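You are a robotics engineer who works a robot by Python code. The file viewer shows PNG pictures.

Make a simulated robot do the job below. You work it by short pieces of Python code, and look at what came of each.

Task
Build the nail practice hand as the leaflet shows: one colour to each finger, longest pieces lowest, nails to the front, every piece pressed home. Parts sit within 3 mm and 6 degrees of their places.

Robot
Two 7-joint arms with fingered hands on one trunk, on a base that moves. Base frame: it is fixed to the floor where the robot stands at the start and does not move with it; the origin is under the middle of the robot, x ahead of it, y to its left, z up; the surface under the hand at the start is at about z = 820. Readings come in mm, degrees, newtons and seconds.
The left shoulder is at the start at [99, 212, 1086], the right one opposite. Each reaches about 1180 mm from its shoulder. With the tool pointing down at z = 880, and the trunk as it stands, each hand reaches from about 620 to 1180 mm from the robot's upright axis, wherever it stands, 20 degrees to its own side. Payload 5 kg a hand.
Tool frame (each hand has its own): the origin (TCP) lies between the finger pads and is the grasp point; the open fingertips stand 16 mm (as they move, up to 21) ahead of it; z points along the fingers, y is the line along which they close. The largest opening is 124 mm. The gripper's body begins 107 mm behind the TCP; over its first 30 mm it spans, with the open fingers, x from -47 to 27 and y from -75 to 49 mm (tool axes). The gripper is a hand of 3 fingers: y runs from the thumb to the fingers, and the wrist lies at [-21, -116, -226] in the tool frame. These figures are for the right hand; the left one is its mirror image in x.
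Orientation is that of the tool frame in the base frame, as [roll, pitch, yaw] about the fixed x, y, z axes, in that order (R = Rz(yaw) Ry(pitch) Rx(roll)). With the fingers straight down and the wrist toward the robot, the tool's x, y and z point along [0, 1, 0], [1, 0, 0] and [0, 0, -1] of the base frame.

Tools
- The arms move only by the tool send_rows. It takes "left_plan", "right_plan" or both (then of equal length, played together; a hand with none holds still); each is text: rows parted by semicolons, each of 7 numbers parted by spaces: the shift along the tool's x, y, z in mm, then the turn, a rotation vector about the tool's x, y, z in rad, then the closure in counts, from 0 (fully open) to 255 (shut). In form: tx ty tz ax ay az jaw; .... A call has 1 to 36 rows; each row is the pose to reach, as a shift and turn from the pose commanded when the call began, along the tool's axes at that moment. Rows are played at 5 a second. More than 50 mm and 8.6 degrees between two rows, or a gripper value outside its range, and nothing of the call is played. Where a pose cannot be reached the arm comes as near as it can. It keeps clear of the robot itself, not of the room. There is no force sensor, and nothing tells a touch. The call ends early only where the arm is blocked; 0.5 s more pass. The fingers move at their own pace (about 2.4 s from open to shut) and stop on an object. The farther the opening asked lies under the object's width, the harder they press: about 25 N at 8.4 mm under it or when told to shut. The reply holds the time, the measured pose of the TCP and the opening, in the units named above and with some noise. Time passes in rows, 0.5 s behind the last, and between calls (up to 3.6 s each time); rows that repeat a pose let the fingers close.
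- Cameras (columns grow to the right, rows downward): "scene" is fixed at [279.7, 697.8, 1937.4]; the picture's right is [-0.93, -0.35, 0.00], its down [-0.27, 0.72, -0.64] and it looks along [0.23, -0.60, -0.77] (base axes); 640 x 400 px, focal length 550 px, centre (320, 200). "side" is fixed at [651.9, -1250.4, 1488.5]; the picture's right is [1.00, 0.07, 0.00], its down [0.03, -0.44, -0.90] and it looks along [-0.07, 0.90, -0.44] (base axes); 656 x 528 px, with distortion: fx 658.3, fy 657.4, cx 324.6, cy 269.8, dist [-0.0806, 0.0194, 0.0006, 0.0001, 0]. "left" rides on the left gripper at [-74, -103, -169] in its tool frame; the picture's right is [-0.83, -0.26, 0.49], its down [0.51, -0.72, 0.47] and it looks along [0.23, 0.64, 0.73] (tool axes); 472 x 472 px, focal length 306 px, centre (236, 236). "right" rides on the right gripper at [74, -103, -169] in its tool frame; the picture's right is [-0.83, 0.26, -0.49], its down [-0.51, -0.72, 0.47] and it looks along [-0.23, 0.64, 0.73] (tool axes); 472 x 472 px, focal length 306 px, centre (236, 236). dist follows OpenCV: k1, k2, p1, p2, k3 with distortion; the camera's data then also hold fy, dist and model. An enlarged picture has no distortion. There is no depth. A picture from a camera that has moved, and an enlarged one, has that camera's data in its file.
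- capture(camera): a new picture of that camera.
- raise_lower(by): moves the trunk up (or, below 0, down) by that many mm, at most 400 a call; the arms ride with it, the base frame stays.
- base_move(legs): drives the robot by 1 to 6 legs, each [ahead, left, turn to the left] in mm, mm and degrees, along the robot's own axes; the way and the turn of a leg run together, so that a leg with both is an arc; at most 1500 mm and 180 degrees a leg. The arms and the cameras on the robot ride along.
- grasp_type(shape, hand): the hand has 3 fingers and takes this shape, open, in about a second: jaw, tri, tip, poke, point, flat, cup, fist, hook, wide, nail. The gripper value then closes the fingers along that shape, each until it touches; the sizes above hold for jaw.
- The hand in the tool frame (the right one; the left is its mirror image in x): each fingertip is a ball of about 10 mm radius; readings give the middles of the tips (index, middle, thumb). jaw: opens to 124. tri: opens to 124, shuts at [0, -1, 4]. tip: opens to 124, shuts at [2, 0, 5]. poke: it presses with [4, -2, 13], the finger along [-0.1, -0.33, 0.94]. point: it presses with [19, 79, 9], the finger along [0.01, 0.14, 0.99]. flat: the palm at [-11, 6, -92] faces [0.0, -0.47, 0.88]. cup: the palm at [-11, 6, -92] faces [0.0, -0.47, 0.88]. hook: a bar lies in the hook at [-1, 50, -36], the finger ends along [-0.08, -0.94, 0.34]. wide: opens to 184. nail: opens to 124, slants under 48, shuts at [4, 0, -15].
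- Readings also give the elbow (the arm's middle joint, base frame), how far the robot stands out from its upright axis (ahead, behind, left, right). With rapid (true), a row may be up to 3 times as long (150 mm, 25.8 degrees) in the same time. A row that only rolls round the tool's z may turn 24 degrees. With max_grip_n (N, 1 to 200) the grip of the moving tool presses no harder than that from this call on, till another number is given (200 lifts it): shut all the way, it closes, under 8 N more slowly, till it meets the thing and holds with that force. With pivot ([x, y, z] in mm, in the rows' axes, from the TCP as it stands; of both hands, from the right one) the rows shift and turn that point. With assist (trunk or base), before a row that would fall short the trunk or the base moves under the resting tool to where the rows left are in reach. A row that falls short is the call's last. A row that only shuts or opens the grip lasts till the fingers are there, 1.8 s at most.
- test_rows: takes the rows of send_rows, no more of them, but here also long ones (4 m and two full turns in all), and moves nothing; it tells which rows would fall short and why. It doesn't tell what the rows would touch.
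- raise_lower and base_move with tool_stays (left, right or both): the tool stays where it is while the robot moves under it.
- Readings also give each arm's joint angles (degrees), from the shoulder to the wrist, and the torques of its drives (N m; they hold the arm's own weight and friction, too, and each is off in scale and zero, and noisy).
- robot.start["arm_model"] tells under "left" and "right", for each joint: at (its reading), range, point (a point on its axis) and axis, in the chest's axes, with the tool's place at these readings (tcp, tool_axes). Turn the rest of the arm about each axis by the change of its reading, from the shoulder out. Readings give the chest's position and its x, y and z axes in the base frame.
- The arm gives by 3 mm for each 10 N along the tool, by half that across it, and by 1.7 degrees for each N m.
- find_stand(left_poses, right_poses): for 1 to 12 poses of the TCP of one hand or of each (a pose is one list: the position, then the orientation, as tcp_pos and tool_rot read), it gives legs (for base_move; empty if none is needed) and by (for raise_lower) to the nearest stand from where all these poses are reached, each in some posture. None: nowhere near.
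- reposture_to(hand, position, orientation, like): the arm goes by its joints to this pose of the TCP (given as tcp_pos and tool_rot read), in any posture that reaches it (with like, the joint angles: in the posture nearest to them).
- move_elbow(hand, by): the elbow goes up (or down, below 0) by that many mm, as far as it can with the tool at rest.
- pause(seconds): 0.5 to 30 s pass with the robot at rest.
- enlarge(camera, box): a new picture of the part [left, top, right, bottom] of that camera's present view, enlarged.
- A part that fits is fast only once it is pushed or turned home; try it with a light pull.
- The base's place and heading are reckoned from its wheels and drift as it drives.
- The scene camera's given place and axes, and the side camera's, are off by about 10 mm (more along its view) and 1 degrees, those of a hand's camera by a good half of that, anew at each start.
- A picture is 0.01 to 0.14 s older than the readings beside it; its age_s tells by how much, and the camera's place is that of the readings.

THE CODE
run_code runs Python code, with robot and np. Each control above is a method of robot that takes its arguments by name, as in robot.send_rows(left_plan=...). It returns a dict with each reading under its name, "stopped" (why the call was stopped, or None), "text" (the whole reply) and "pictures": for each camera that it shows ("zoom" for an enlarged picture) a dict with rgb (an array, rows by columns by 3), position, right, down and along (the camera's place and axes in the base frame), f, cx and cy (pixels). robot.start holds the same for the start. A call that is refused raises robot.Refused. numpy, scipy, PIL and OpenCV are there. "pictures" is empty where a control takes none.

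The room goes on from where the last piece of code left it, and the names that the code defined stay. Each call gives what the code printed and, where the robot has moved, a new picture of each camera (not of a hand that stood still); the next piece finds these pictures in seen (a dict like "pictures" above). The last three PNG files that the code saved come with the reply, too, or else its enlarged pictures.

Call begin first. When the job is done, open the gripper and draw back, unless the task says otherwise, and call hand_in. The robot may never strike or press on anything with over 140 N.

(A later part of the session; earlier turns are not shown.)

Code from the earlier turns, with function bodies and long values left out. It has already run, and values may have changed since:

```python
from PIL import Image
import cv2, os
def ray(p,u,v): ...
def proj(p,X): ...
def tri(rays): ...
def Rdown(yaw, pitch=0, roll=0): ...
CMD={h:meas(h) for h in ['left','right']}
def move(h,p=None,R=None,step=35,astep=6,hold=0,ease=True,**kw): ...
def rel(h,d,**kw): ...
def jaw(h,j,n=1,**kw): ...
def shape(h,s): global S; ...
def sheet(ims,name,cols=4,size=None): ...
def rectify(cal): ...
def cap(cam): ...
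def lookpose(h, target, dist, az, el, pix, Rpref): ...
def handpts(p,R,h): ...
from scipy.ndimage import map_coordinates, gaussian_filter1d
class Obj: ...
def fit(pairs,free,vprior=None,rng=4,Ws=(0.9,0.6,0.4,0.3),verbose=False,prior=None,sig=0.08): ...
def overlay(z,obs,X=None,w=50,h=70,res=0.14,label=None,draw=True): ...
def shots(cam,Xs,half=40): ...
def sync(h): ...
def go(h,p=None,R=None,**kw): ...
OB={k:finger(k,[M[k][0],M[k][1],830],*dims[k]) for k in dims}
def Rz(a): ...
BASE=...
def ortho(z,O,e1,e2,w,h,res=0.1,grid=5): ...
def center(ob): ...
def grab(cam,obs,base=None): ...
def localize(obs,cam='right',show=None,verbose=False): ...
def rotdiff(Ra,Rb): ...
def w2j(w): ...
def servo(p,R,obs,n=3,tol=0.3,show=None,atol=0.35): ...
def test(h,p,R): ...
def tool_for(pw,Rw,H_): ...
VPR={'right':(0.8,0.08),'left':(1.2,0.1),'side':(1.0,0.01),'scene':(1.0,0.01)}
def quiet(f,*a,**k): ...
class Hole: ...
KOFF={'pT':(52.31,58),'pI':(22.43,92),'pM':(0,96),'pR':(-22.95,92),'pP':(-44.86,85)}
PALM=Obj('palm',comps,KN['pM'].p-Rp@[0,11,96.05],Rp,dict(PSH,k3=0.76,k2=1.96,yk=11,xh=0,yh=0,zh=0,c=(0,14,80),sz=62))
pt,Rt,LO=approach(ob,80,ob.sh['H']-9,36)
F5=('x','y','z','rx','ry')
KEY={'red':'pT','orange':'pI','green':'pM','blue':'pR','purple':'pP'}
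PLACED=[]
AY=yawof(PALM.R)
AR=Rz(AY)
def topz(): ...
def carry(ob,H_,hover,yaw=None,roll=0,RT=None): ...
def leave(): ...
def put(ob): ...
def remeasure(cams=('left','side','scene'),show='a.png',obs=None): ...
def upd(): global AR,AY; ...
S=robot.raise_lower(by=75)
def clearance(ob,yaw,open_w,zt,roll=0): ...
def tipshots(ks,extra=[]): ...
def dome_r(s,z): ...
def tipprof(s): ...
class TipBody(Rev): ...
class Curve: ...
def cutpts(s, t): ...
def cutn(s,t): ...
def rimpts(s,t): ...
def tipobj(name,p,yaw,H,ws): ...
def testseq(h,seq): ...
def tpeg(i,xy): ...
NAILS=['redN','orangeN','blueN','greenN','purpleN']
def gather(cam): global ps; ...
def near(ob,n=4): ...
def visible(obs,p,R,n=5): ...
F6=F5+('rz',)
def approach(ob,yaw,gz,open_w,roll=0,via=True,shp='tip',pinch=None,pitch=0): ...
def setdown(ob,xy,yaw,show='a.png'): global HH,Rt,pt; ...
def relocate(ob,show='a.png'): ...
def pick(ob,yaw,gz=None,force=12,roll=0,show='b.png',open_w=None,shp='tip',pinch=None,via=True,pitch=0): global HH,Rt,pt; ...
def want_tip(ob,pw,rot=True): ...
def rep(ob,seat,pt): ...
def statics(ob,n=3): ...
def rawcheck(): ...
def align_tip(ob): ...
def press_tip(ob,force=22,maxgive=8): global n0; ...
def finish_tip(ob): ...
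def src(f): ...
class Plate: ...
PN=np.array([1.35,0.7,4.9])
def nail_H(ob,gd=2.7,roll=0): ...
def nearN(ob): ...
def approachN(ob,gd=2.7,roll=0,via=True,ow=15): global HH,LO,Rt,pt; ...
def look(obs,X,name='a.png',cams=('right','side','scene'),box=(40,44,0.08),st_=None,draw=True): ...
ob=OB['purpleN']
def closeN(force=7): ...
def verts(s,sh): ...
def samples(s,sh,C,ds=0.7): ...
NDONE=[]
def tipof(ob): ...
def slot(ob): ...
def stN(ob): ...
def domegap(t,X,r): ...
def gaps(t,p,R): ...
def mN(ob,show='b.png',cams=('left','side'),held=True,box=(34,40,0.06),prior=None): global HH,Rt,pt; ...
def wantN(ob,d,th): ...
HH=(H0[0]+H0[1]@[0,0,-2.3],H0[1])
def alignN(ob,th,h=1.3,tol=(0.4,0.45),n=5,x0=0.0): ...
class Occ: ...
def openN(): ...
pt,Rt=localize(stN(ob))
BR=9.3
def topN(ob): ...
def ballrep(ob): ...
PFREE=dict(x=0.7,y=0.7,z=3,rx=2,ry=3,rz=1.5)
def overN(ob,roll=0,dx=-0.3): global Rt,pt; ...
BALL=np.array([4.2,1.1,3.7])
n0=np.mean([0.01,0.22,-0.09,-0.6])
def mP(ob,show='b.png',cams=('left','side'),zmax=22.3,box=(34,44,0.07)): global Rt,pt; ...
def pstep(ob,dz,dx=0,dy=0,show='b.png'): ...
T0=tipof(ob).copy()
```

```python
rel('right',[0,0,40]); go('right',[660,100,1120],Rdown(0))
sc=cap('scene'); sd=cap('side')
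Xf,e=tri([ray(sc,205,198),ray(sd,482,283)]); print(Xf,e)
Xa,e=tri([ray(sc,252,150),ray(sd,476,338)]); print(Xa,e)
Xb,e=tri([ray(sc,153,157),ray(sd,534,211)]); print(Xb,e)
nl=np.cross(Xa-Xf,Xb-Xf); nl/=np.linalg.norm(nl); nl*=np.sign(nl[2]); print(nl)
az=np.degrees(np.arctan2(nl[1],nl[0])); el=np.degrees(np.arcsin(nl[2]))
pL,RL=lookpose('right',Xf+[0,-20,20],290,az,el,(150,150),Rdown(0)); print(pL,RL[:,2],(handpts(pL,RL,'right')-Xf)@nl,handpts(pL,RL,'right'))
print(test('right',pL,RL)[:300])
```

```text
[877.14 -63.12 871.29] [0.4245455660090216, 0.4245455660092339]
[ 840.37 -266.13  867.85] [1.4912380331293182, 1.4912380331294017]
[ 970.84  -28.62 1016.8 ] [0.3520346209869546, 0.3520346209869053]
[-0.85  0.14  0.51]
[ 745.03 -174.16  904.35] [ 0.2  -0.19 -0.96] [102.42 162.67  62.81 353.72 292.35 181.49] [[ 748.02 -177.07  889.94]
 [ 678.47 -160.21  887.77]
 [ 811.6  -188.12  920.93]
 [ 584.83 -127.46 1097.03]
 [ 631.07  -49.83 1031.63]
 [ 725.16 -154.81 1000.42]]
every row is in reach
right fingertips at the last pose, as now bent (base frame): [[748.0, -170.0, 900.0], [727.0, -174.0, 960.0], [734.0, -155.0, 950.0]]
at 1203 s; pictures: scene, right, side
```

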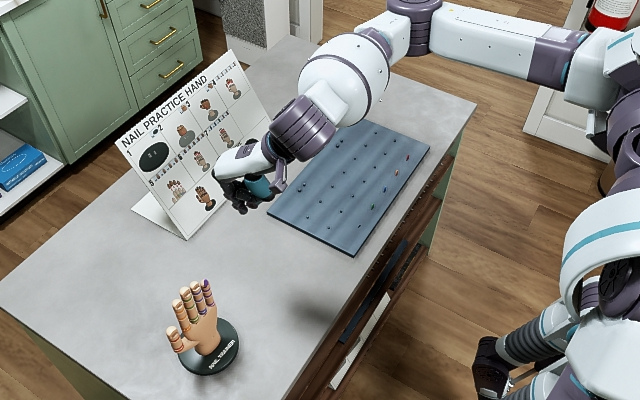

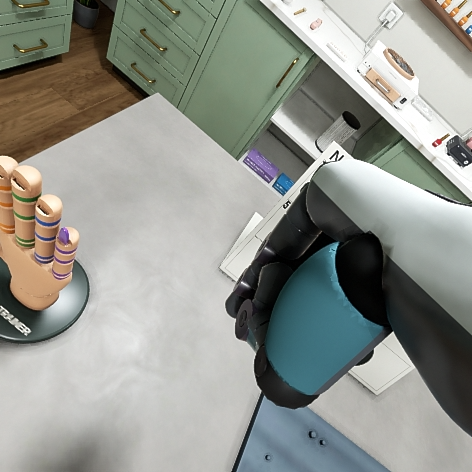

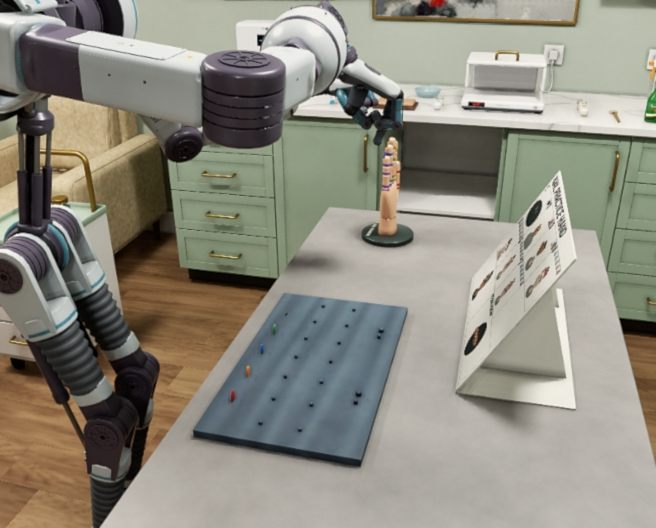

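```python
go('right',[690,-120,1030],RL); go('right',pL+[-15,0,10],RL,hold=3)
e1=np.cross([0,0,1],nl); e1/=np.linalg.norm(e1); e2=np.cross(nl,e1)
X7=Xf+e1*165+e2*85
zs=shots('right',[Xf+e2*22,X7+e2*15],40)
sheet([ortho(zs[0],Xf+e2*22,e1,e2,60,60,0.07,grid=0),ortho(zs[1],X7+e2*15,e1,e2,70,70,0.0817,grid=0)],'a.png')
```

```text
at 1207 s; pictures: scene, right, side, a.png
```

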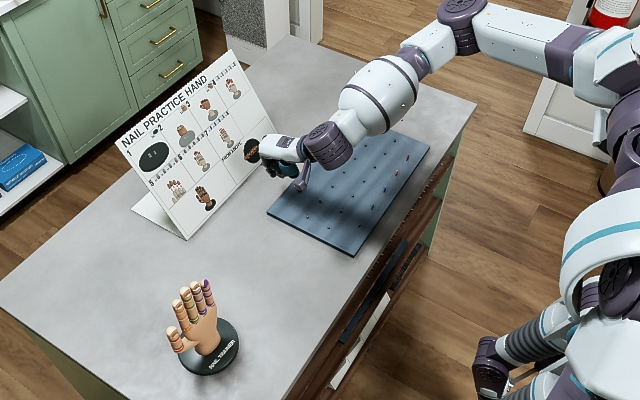

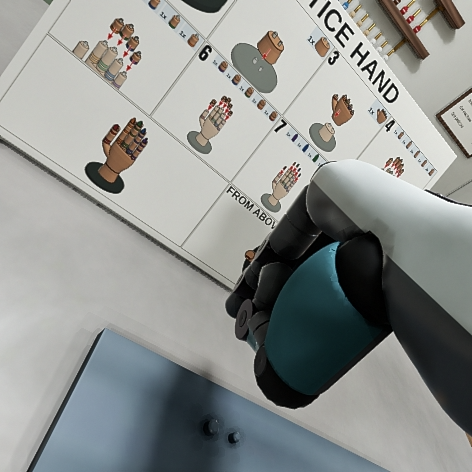

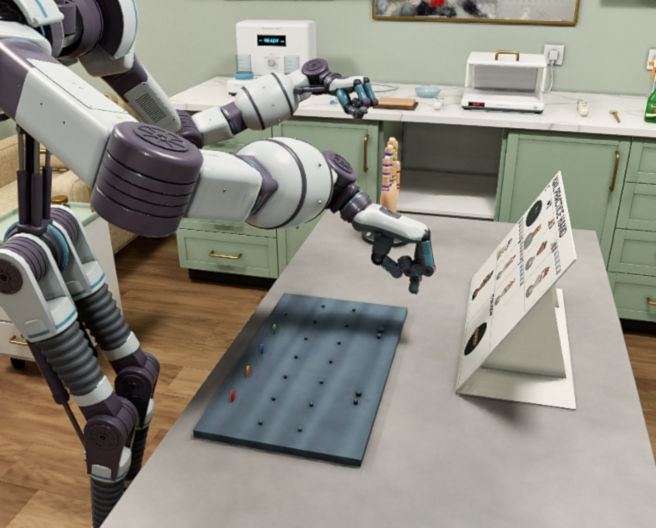

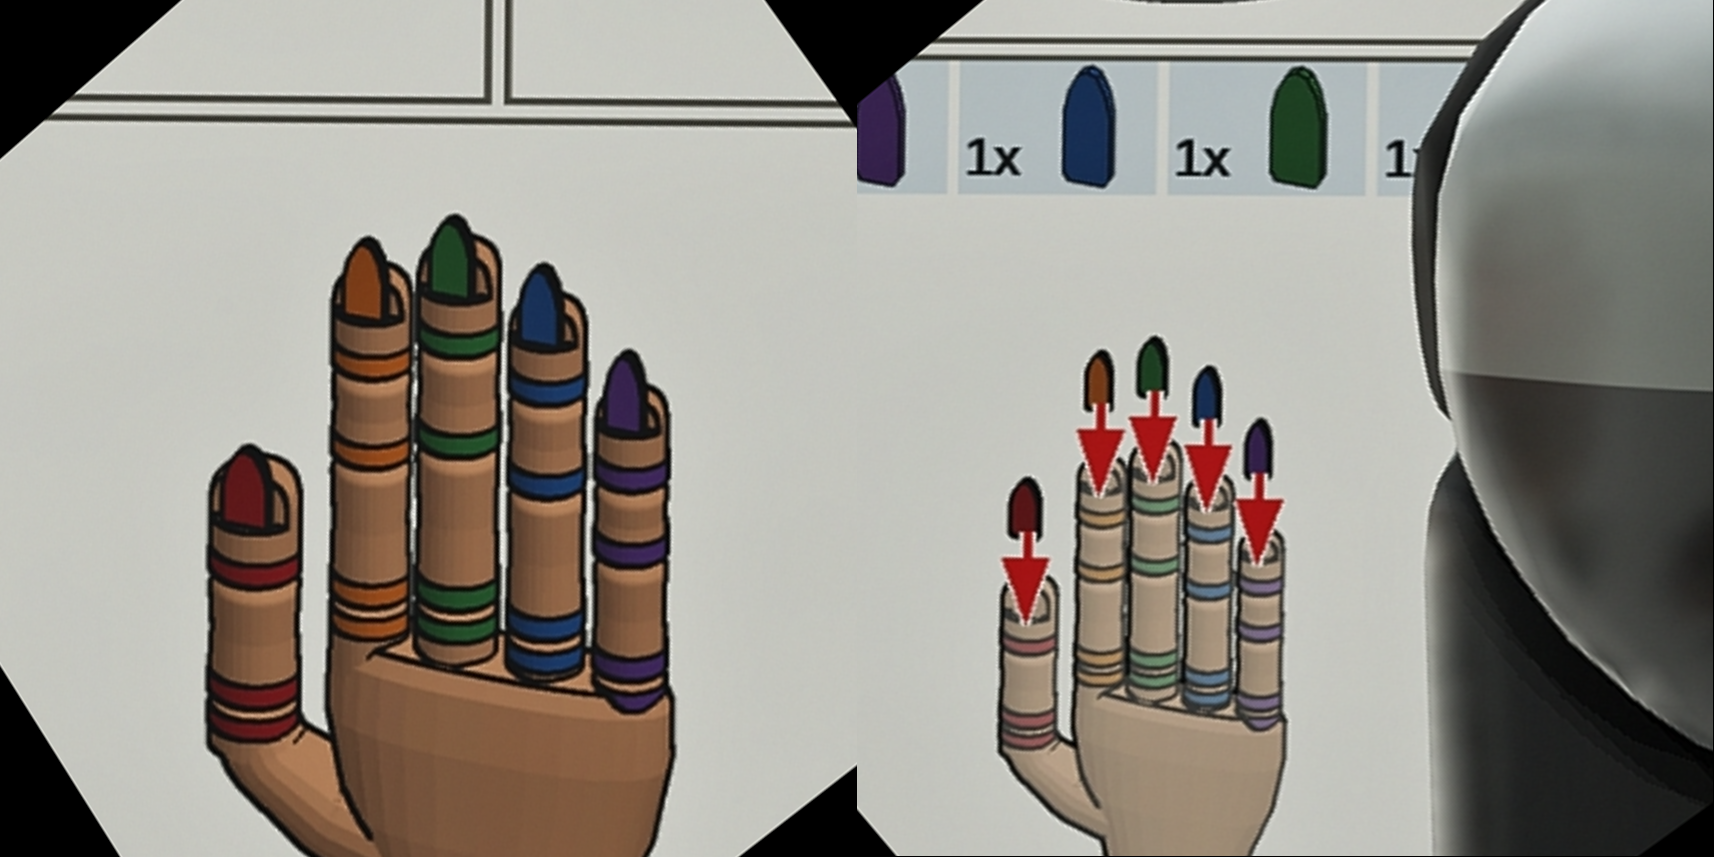

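```python
z=shots('right',[Xf+e2*10],40)[0]
im=ortho(z,Xf+e2*14,e1,e2,44,44,0.035,grid=0); LEAF=im.copy()
g=im.astype(float).max(-1); dark=gaussian_filter1d(gaussian_filter1d(np.clip((70-g)/40,0,1),2.5,0),2.5,1)
def vcam(q):
    az_,el_,s_,u0,v0=q; a,e=np.radians([AY+180+az_,el_]); d=-np.array([np.cos(e)*np.cos(a),np.cos(e)*np.sin(a),np.sin(e)]); rt=np.cross(d,[0,0,1]); rt/=np.linalg.norm(rt)
    X=OB['green2'].p; return dict(position=X-d*1e5,right=rt,down=np.cross(d,rt),along=d,f=s_*1e5,cx=u0,cy=v0,rgb=im,cam='x')
FG=[o_ for o_ in PLACED if o_.name[-1] in '123']
def cpts(q,obs):
    c=vcam(q); return np.vstack([o_.contour(c,1.0)['uv'] if isinstance(o_.contour(c,1.0),dict) else np.vstack([k['uv'] for k in o_.contour(c,1.0)]) for o_ in obs])
q0=[18,27,8.16,(458-428.5)*2+628.5,(462-428.5)*2+628.5-8/0.035-30]
P0=cpts(q0,FG); print(P0.shape,P0.min(0),P0.max(0))
o=im.copy()
for u in P0: cv2.circle(o,(int(u[0]),int(u[1])),1,(0,255,255),-1)
Image.fromarray(o).save('a.png')
```

```text
(2437, 2) [190.27  21.51] [1108.44 1005.05]
at 1207 s; pictures: a.png
```

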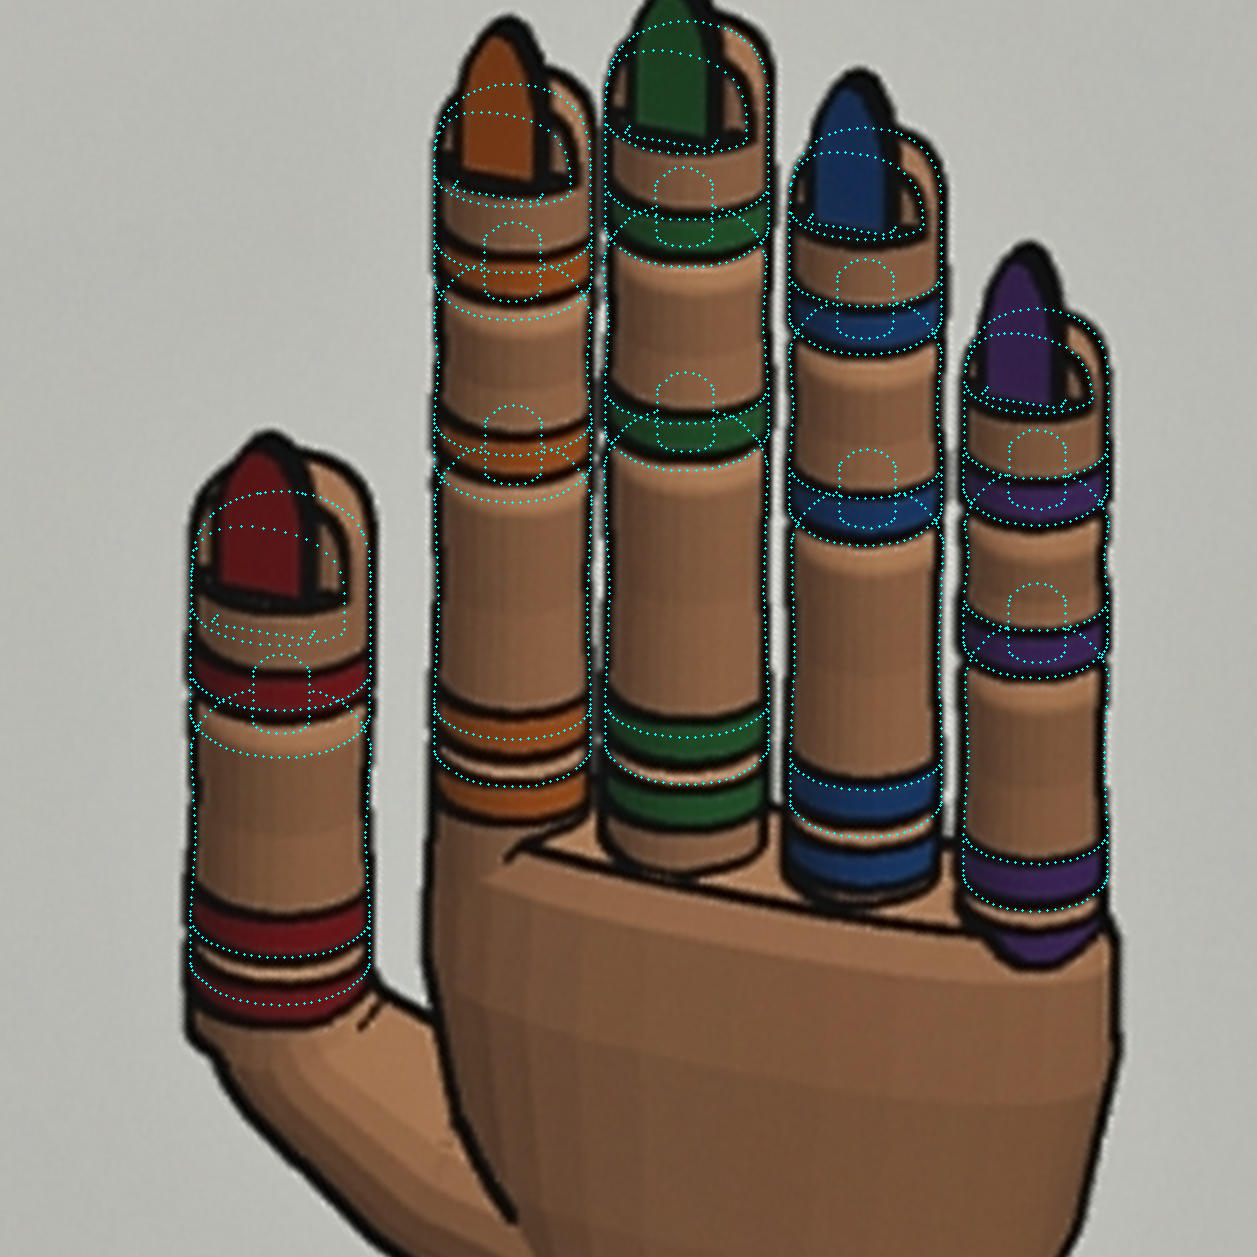

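```python
from scipy.optimize import minimize
im=ortho(z,Xf+e2*16,e1,e2,44,44,0.035,grid=0); g=im.astype(float).max(-1); d0=np.clip((55-g)/30,0,1)
c=vcam(q0); 
def pts3(c,obs):
    out=[]
    for o_ in obs:
        for q in o_.contour(c,1.0): out.append(o_.comps[q['ci']].points(o_.sh,q['par'])@o_.R.T+o_.p)
    return np.vstack(out)
q=np.array([24,25,8.3,q0[3],q0[4]+57-8])
for sg in (8,4,2.5):
    dk=gaussian_filter1d(gaussian_filter1d(d0,sg,0),sg,1); X3=pts3(vcam(q),FG)
    f_=lambda q: -map_coordinates(dk,proj(vcam(q),X3).T[::-1],order=1).mean()
    r=minimize(f_,q,method='Nelder-Mead',options=dict(initial_simplex=np.vstack([q,q+np.diag([3,2,0.1,4,4])]),xatol=0.01,fatol=1e-5)); q=r.x; print(q,r.fun)
NM=[]
for k in NAILS:
    o_=OB[k]; s,Rs=slot(o_); sh=dict(o_.sh); sh['zmin']=4.2; sh.pop('zmax',None); NM.append(Obj(k,[Plate(k[:-1])],s-Rs@[0,0,4.2],Rs,sh))
o=im.copy()
for u in proj(vcam(q),pts3(vcam(q),FG)): cv2.circle(o,(int(u[0]),int(u[1])),1,(0,255,255),-1)
for u in proj(vcam(q),pts3(vcam(q),NM)): cv2.circle(o,(int(u[0]),int(u[1])),1,(255,255,0),-1)
Image.fromarray(o[:760,150:1150]).resize((1600,1216),Image.LANCZOS).save('a.png')
```

```text
[ 21.12  30.2    8.25 688.46 479.22] -0.3939417899604977
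[ 20.86  30.43   8.25 687.99 479.14] -0.5404022730179823
[ 20.8   30.51   8.25 687.82 479.21] -0.6199470000984002
at 1207 s; pictures: a.png
```

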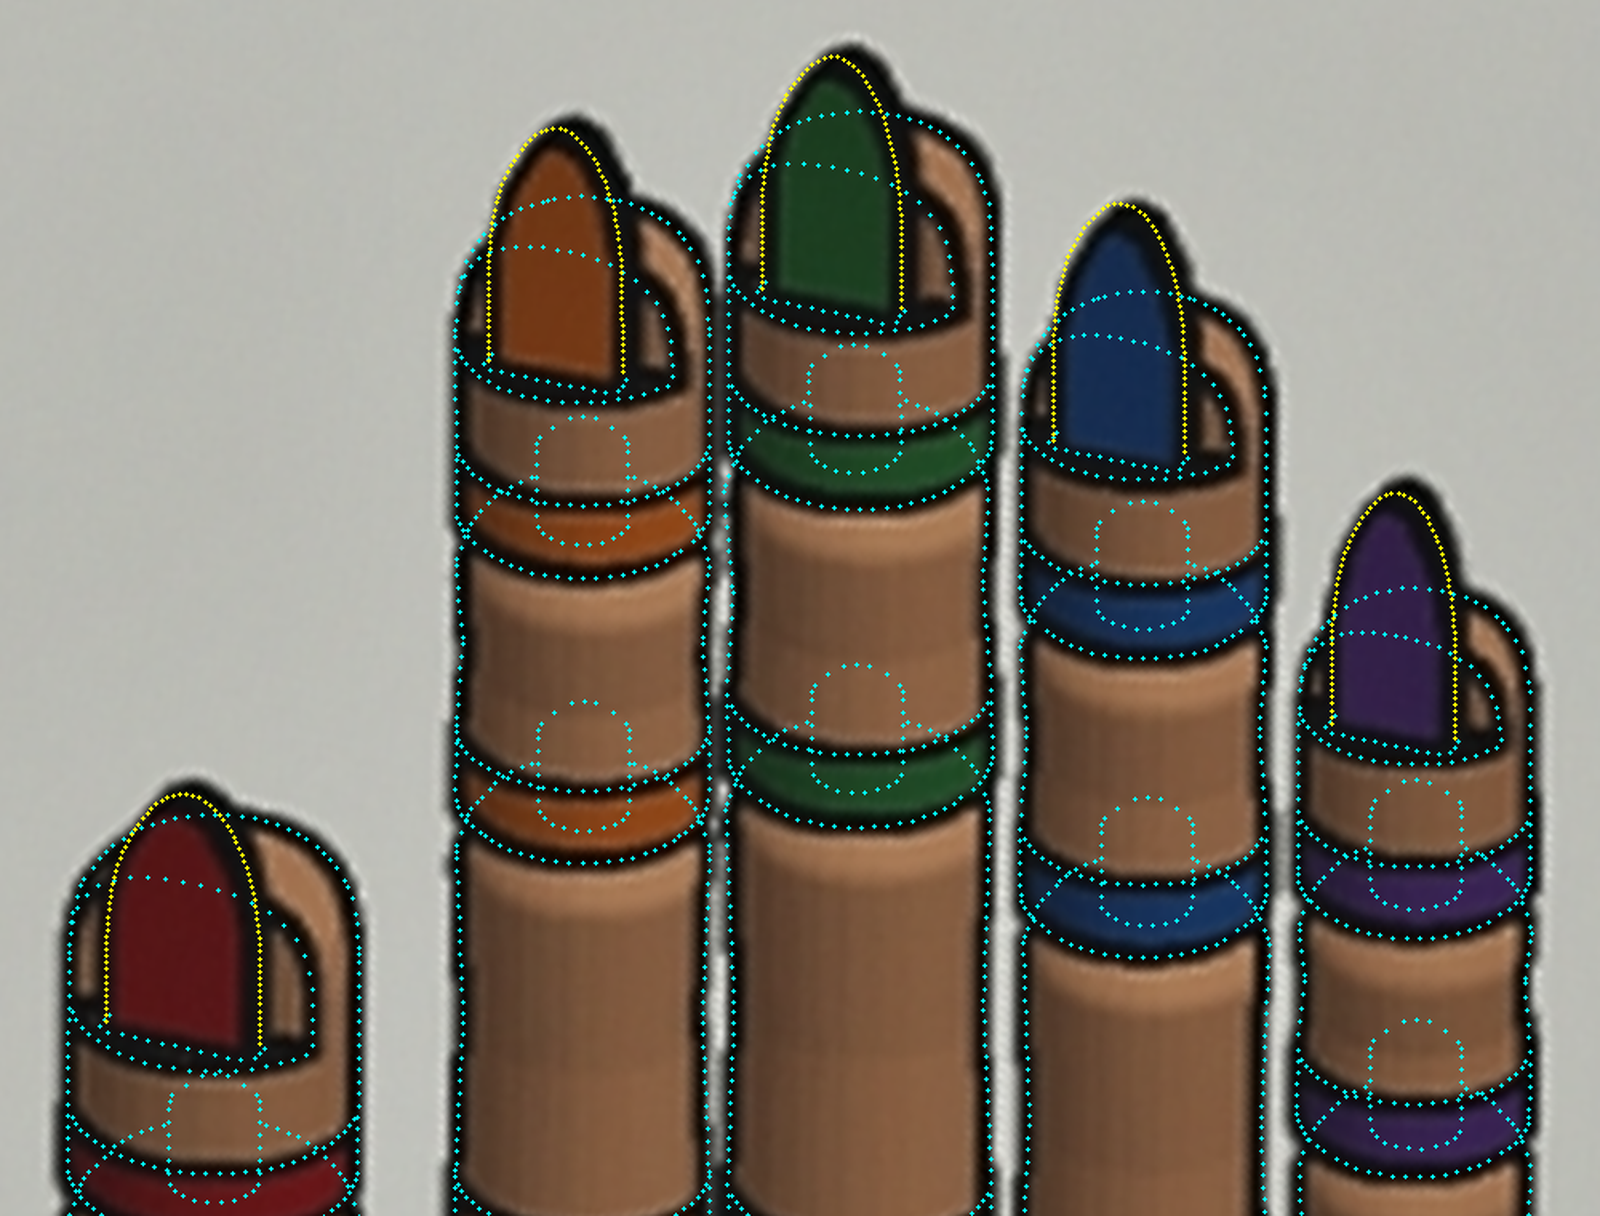

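```python
go('right',[670,-100,1040],Rdown(0)); go('right',[670,130,1130],Rdown(-10))
quiet(remeasure,show=None); upd()
shape('right','tip'); jaw('right',w2j(16),6,max_grip_n=200)
T0=tipof(ob).copy(); d=mP(ob,zmax=None,show=None)
def pinchN(ob,gd=3.0,roll=0):
    global pt,Rt,HH
    HH=nail_H(ob,gd,roll); pg_,Rg=tool_for(ob.p,slot(ob)[1],HH); ST=stN(ob)
    go('right',[pg_[0],pg_[1],max(CMD['right'][0][2],pg_[2]+30)],Rg,step=25); go('right',pg_+[0,0,22],Rg,step=15,hold=2); pt,Rt=localize(ST)
    move('right',CMD['right'][0]+pg_-pt+[0,0,2.5],Rg@Rt.T@CMD['right'][1],step=7,hold=2)
    pt,Rt=localize(ST); move('right',CMD['right'][0]+pg_-pt,hold=3)
    pt,Rt=servo(pg_,Rg,ST,n=4,tol=0.45,atol=1.0); print('gaps',gaps(tipof(ob),pt,Rt))
pinchN(ob,2.8,-8); closeN(); n0=None
def pullrep(ob,show='b.png'):
    d=mP(ob,zmax=14,show=show); print('     tool z over slot %.2f'%((slot(ob)[1].T@(pt+Rt@PN-slot(ob)[0]))[2]),'true-cmd',pt-CMD['right'][0],S['right_fingertips'][0],S['right_fingertips'][2])
pullrep(ob,'a.png')
rel('right',[0,0,1.5],hold=3); pullrep(ob)
```

```text
foot-slot [ 0.05 -0.02 -4.31] tilt in tip [-1.38  1.58] yaw 0.6 | tip tilt [-0.14 -1.12] tip moved [-0.29  0.28 -0.02] ball depth 59.4 [('le', 68, 74), ('si', 48, 65)]
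 servo err [ 0.06  0.01 -0.34] [-0.06  0.27 -0.24]
gaps (np.float64(2.520360712670927), np.float64(3.135106328288411))
0.0 [[3.1, 9.5, 5.3], [-12.9, -4.1, -67.2], [-0.1, -9.0, 3.8]]
  foot-slot [-0.08  0.1  -4.73] tilt in tip [-1.52  1.6 ] yaw 1.0 | tip tilt [-0.11 -1.18] tip moved [-0.03  0.32 -0.01] ball depth -14.8 [('le', 6, 9), ('si', 16, 18)]
     tool z over slot 17.81 true-cmd [-1.78  0.65 -0.77] [3.1, 9.5, 5.3] [-0.1, -9.0, 3.8]
  foot-slot [ 0.12 -0.43 -5.27] tilt in tip [-0.36 -0.12] yaw 1.6 | tip tilt [-0.08 -0.08] tip moved [0.46 0.08 0.47] ball depth -14.4 [('le', 8, 8), ('si', 15, 17)]
     tool z over slot 18.16 true-cmd [-1.59 -0.53 -1.43] [3.1, 9.5, 5.3] [-0.1, -9.0, 3.8]
at 1226 s; pictures: scene, right, side, a.png, b.png
```

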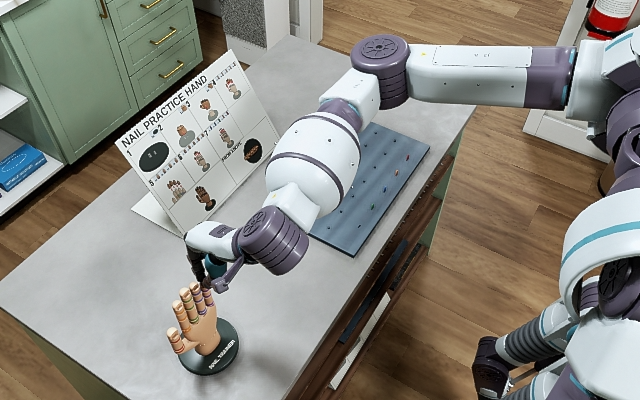

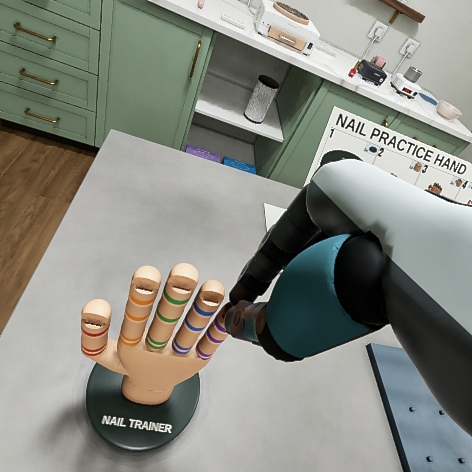

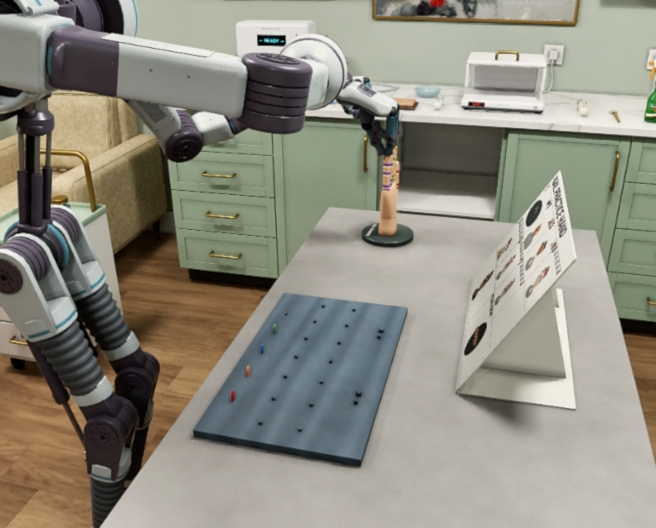

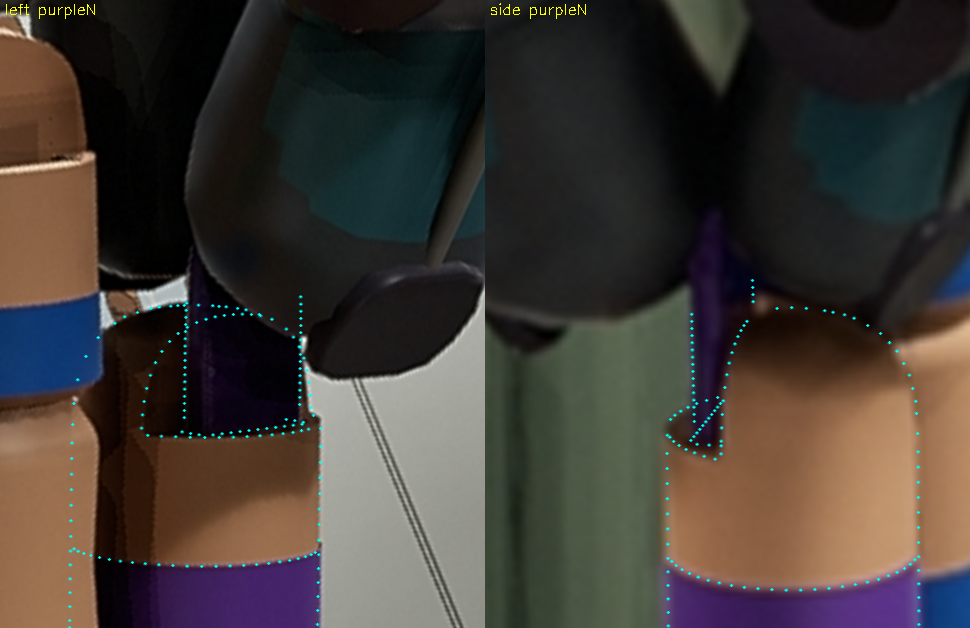

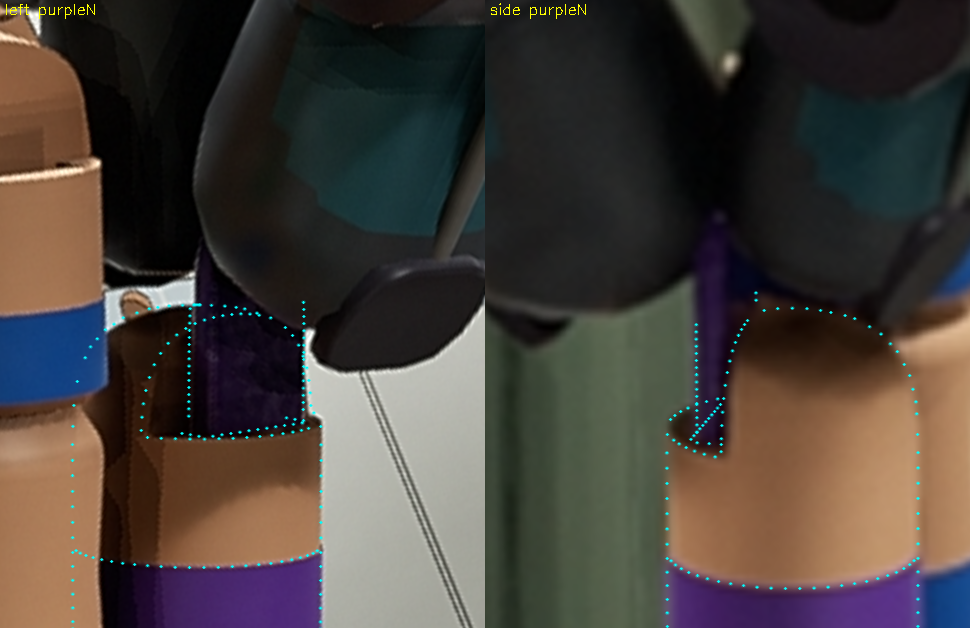

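```python
def column(col,show='a.png',ref=None):
    obs=[OB[col+k].copy() for k in '123' if col+k in OB]; ST=[PALM,BASE]+[o_ for o_ in PLACED if o_.name[:-1]!=col and o_.name[-1] in '123']
    ST=ST[:2]+sorted(ST[2:],key=lambda o_:np.linalg.norm(o_.p-obs[0].p))[:5]
    ps=[]
    for cam in('left','side','right'): ps+=grab(cam,obs+ST)
    res=fit(ps,{o_.name:list(F5) for o_ in obs},{z['view']:VPR[z['cam']] for z,_ in ps},rng=2,prior={o_.name:dict(x=1,y=1,z=1,rx=1.5,ry=1.5) for o_ in obs})
    y_,z_=KOFF[KEY[col]]; below=PALM.p+PALM.R@[0,y_+11,z_]
    for o_ in obs:
        print('  ',o_.name,'over its seat',AR.T@(o_.p-below),'tilt',np.degrees((AR.T@o_.R@[0,0,1])[:2])); below=o_.p+o_.R@[0,0,o_.sh['H']]
    if show: sheet([overlay([z for z,q in ps if z['cam']=='side' and q is o_][0],[],o_.p+[0,0,2],30,24,0.06) for o_ in obs],show)
column('purple')
rel('right',[0,0,1.3],hold=3); pullrep(ob,'c.png'); column('purple','b.png')
```

```text
purple1 over its seat [ 1.28 -0.02  0.62] tilt [-0.16  0.14]
   purple2 over its seat [-0.02 -0.02  0.17] tilt [-0.14 -0.19]
   purple3 over its seat [0.01 0.13 0.01] tilt [ 0.34 -1.26]
  foot-slot [ 0.27 -0.79 -6.39] tilt in tip [ 2.39 -2.23] yaw 2.0 | tip tilt [-2.12  2.15] tip moved [0.61 0.06 1.14] ball depth -14.1 [('le', 9, 9), ('si', 10, 12)]
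     tool z over slot 18.35 true-cmd [-1.84 -0.38 -1.97] [3.1, 9.5, 5.3] [-0.1, -9.0, 3.8]
   purple1 over its seat [1.34 0.09 1.61] tilt [-0.18  0.28]
   purple2 over its seat [-0.04 -0.05  0.15] tilt [-0.01 -0.32]
   purple3 over its seat [ 0.27 -0.22 -0.25] tilt [-1.06  0.71]
at 1227 s; pictures: scene, side, a.png, c.png, b.png
```

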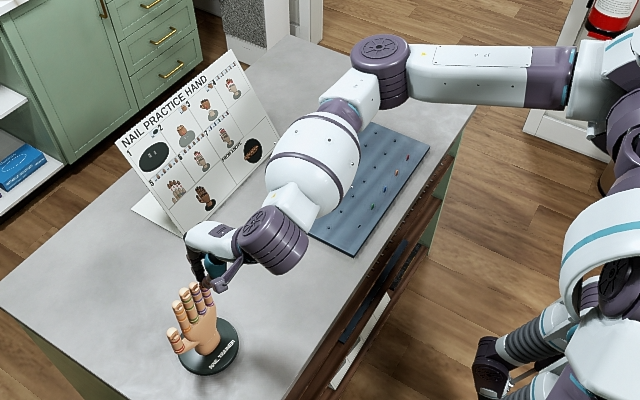

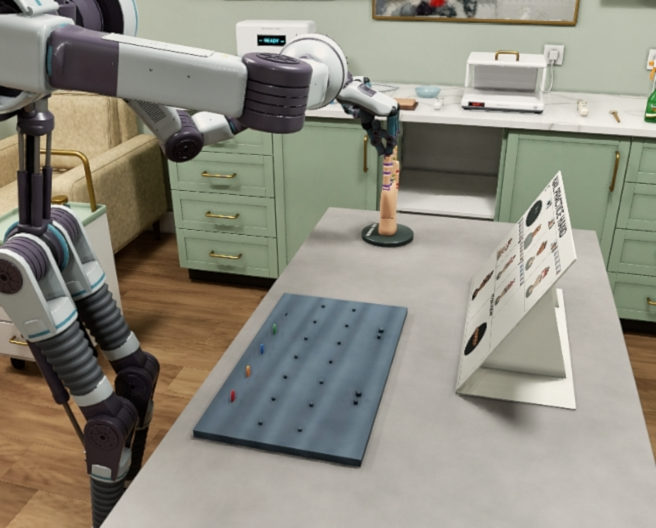

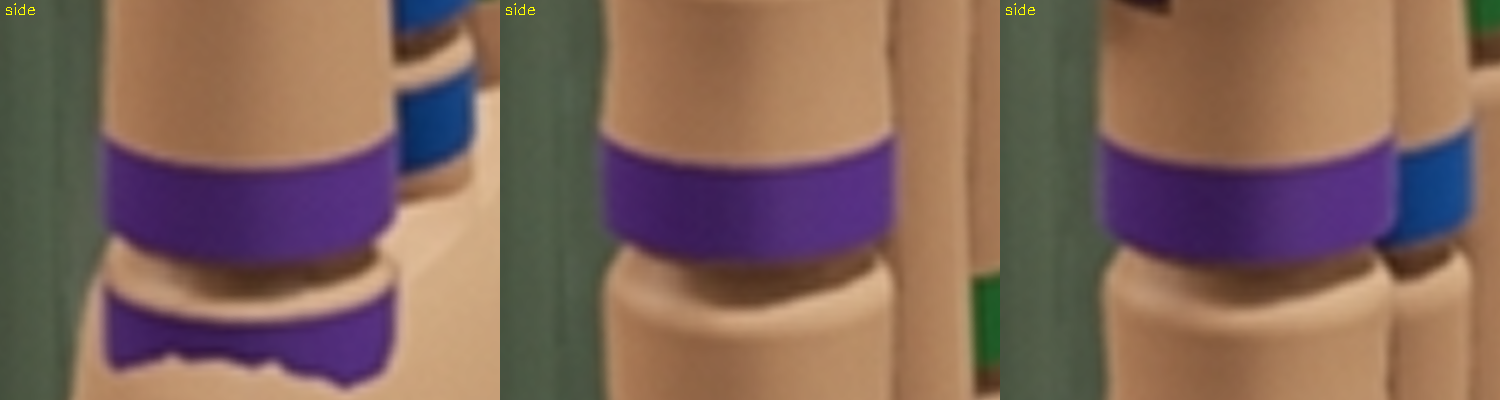

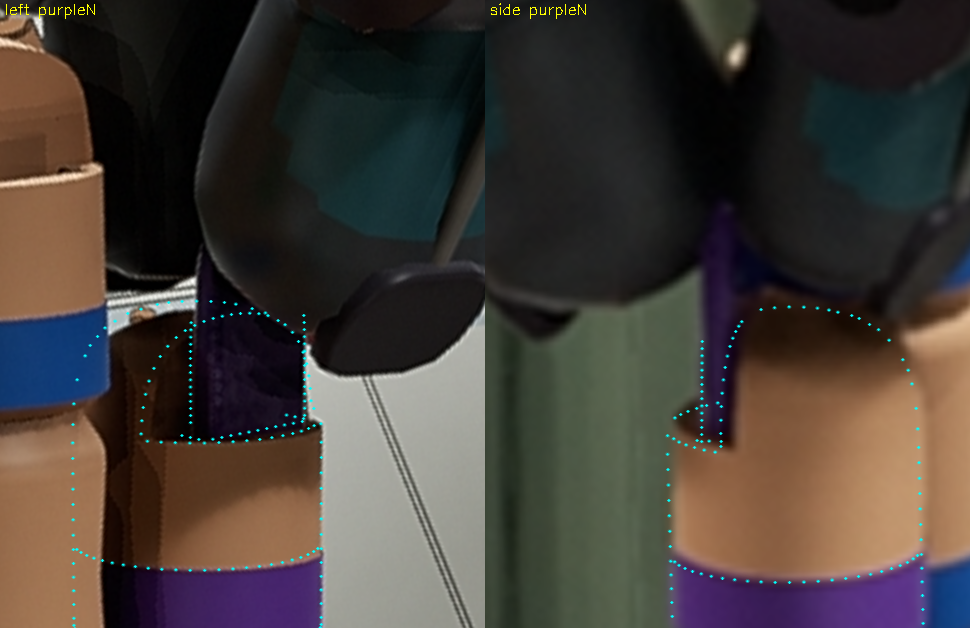

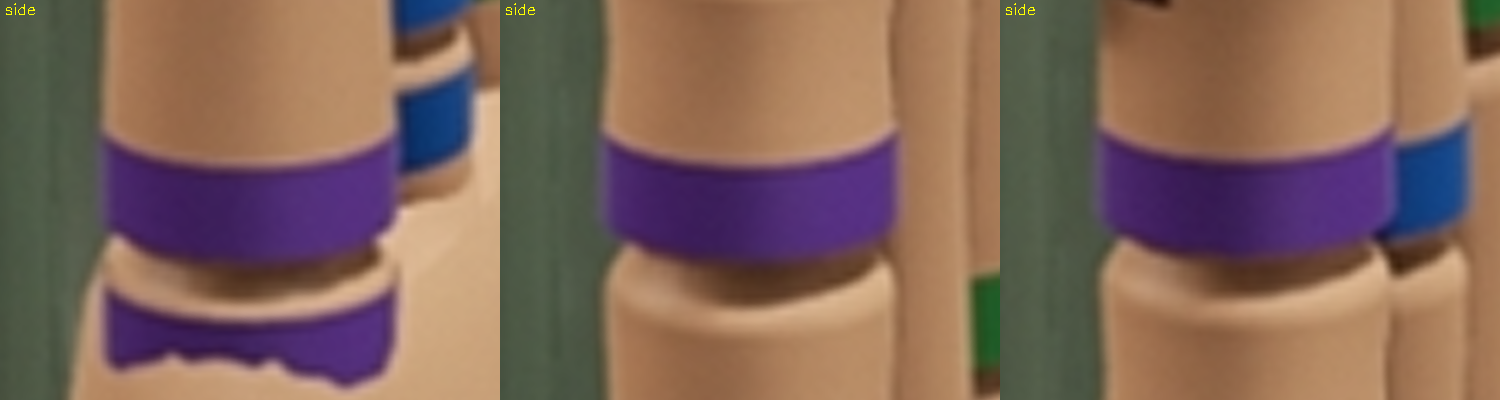

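```python
rel('right',[0,0,-1.3],hold=3); rel('right',[0,0,-1.4],hold=3); openN(); rel('right',[0,0,30],step=6,hold=3); sync('right')
leave()
t=tipof(ob); t.p=T0.p.copy(); t.R=T0.R.copy(); s,Rs=slot(ob); ob.p=s-Rs@[0,0,4.2]; ob.R=Rs.copy(); ob.sh.pop('zmax',None); ob.sh['zmin']=5.3
remeasure(show=None); upd(); T0=t.copy(); s,Rs=slot(ob); ob.p=s-Rs@[0,0,4.2]; d=mP(ob,zmax=None,cams=('left','side','scene'))
```

```text
{918: array([ 0.25,  2.38, -1.07, -0.19, -0.08, -0.03]), 919: array([ 0.16, -0.11, -0.06, -0.  ,  0.  , -0.  ]), 920: array([ 0.01, -0.2 , -1.89,  0.01, -0.02, -0.  ])}
palm moved [-0.07 -0.13 -0.  ] [0.   0.05 1.97] [('le', 159, 178), ('si', 66, 78), ('sc', 113, 132)]
red1 moved [-2.21 -0.14 -0.02] [ 0.06 -0.01  0.  ] [('le', 160, 172), ('si', 51, 76), ('sc', 124, 134)]
orange1 moved [-1.19 -0.13 -0.01] [-0.01  0.07  0.  ] [('le', 149, 154), ('si', 28, 35), ('sc', 102, 120)]
green1 moved [-0.38 -0.11 -0.05] [0.18 0.16 0.  ] [('le', 97, 99), ('si', 0, 0), ('sc', 58, 80)]
blue1 moved [ 0.45 -0.07  0.  ] [ 0.07 -0.06 -0.  ] [('le', 82, 85), ('si', 27, 37), ('sc', 55, 73)]
purple1 moved [ 1.26 -0.08  0.05] [-0.47 -0.08 -0.  ] [('le', 76, 76), ('si', 74, 125), ('sc', 71, 89)]
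orange2 moved [-1.17 -0.09 -0.01] [ 0.06 -0.05 -0.  ] [('le', 105, 114), ('si', 41, 51), ('sc', 81, 104)]
green2 moved [-0.39 -0.12  0.01] [-0.03 -0.05  0.  ] [('le', 66, 73), ('si', 18, 44), ('sc', 60, 76)]
blue2 moved [ 0.49 -0.06  0.04] [-0.12 -0.28  0.  ] [('le', 64, 68), ('si', 28, 45), ('sc', 71, 80)]
purple2 moved [ 1.19 -0.05 -0.  ] [-0.02  0.12 -0.  ] [('le', 56, 63), ('si', 71, 99), ('sc', 63, 66)]
red3 moved [-2.23 -0.16 -0.01] [ 0.05 -0.03  0.  ] [('le', 230, 259), ('si', 63, 106), ('sc', 195, 243)]
orange3 moved [-1.13 -0.12  0.01] [-0.05 -0.33 -0.  ] [('le', 173, 205), ('si', 48, 62), ('sc', 175, 214)]
green3 moved [-0.35 -0.05 -0.  ] [ 0.09 -0.19  0.  ] [('le', 113, 145), ('si', 64, 110), ('sc', 181, 212)]
blue3 moved [ 0.39 -0.08 -0.02] [-0.07  0.23 -0.  ] [('le', 111, 137), ('si', 42, 99), ('sc', 160, 193)]
purple3 moved [ 1.19 -0.03  0.18] [0.93 0.55 0.  ] [('le', 83, 113), ('si', 85, 153), ('sc', 132, 161)]
base moved [ 0.08 -0.04  0.  ] [0. 0. 0.] [('le', 151, 166), ('si', 149, 262), ('sc', 117, 186)]
   red1 vs knuckle [0.1  0.12 0.06] tilt [-0.16 -0.23]
   orange1 vs knuckle [-0.14  0.03  0.13] tilt [-0.21 -0.13]
   green1 vs knuckle [-0.14 -0.08  0.24] tilt [-0.45  0.38]
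   blue1 vs knuckle [-0.03 -0.06  0.15] tilt [ 0.02 -0.26]
   purple1 vs knuckle [ 0.01 -0.06  0.35] tilt [-0.45  0.4 ]
   orange2 vs knuckle [-0.28  0.07 39.25] tilt [-0.48 -0.09]
   green2 vs knuckle [-0.29 -0.02 43.42] tilt [-0.96  0.49]
   blue2 vs knuckle [-0.31 -0.04 40.37] tilt [-0.38  0.24]
   purple2 vs knuckle [-0.25 -0.01 32.33] tilt [ 0.1  -0.45]
   red3 vs knuckle [-0.05  0.13 34.14] tilt [-0.65 -0.47]
   orange3 vs knuckle [-0.37  0.   64.31] tilt [-0.71  0.27]
   green3 vs knuckle [-0.5   0.02 71.32] tilt [-0.23  0.03]
   blue3 vs knuckle [-0.53 -0.05 66.44] tilt [1.17 0.52]
   purple3 vs knuckle [-0.25  0.06 53.47] tilt [ 0.02 -1.42]
  foot-slot [ 0.11 -0.03 -4.1 ] tilt in tip [-1.25  0.2 ] yaw 0.3 | tip tilt [ 0.24 -1.48] tip moved [0.01 0.05 0.01] ball depth 63.0 [('le', 54, 71), ('si', 58, 67), ('sc', 36, 47)]
at 1237 s; pictures: scene, right, side, b.png
```

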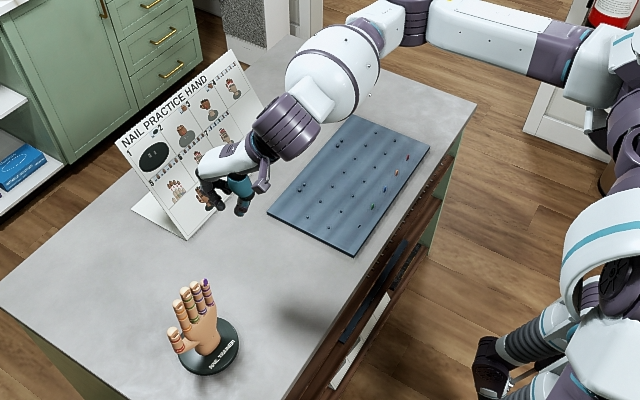

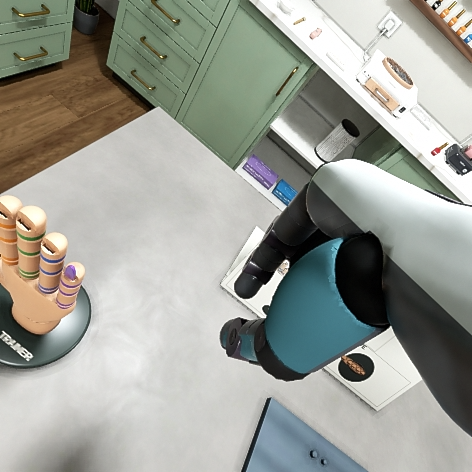

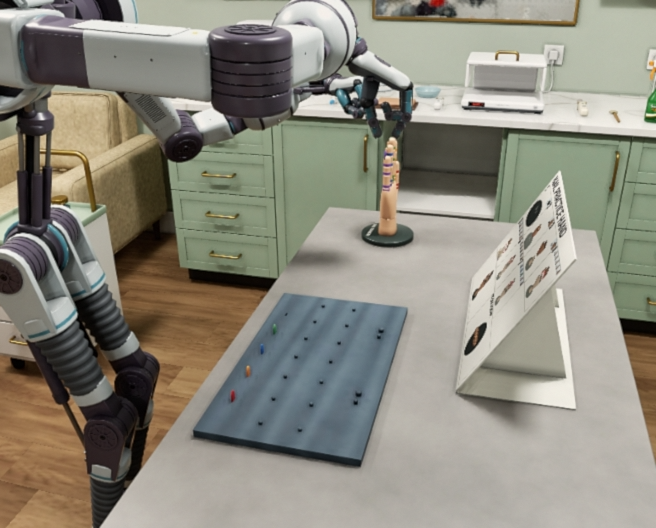

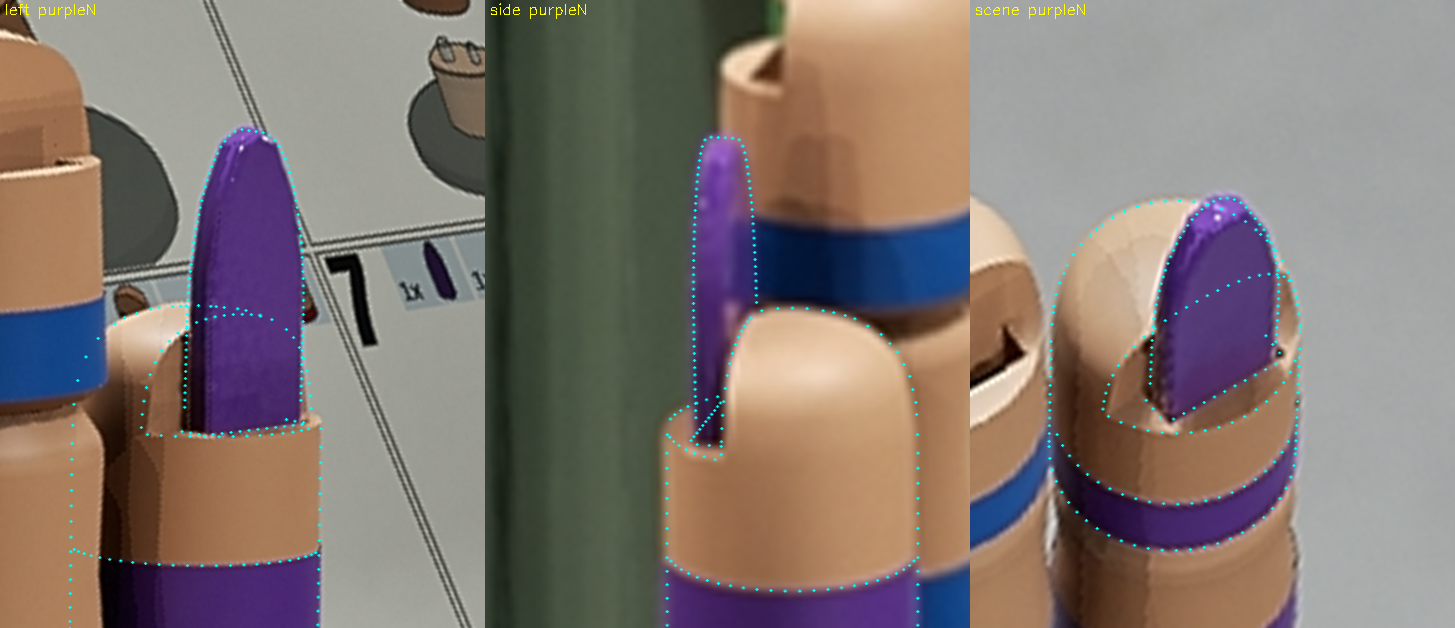

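```python
for k in('red','orange','green','blue','purple'): OB[k+'3'].R=Rz(1.97)@OB[k+'3'].R
def refit_tips(show=None):
    T=[OB[k+'3'] for k in('red','orange','green','blue','purple')]; ST=[PALM,BASE]+[OB[k] for k in('red1','orange2','green2','blue2','purple2')]; ps=[]
    for cam in('left','side','scene','right'): ps+=grab(cam,T+ST)
    res=fit(ps,{t.name:list(F6) for t in T},{z['view']:VPR[z['cam']] for z,_ in ps},rng=1.5,prior={t.name:dict(x=0.7,y=0.7,z=0.7,rx=1,ry=1,rz=1.5) for t in T})
    for t in T: print(t.name,'vs palm',rotdiff(t.R,PALM.R),'sd rz %.2f'%res['sd'][t.name,'rz'])
    if show: sheet([overlay([z for z,q in ps if q is t and z['cam']=='scene'][0],[t],center(t),30,36,0.09) for t in T],show,5)
refit_tips('b.png'); NDONE.append(OB['purpleN']); print(AY)
ob=OB['blueN']; approachN(ob,2.7,-8); look([ob],ob.p+[0,0,24],st_=LO[1:])
```

```text
red3 vs palm [ 0.26 -0.69 -1.23] sd rz 0.27
orange3 vs palm [-0.4  -0.26 -1.15] sd rz 0.27
green3 vs palm [-0.25 -0.12 -1.85] sd rz 0.26
blue3 vs palm [-0.35  1.04 -1.06] sd rz 0.27
purple3 vs palm [ 1.19 -0.12  0.35] sd rz 0.32
-12.758385043688135
['blueN', 'greenN', 'peg6', 'peg2', 'peg7', 'peg3']
 servo err [ 0.86 -0.3  -0.75] [0.05 0.17 0.16]
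 servo err [-0.11  0.36  0.72] [ 0.04 -0.08 -0.13]
 servo err [ 0.02 -0.19 -0.14] [ 0.09 -0.07 -0.14]
at 1249 s; pictures: scene, right, side, b.png, a.png
```

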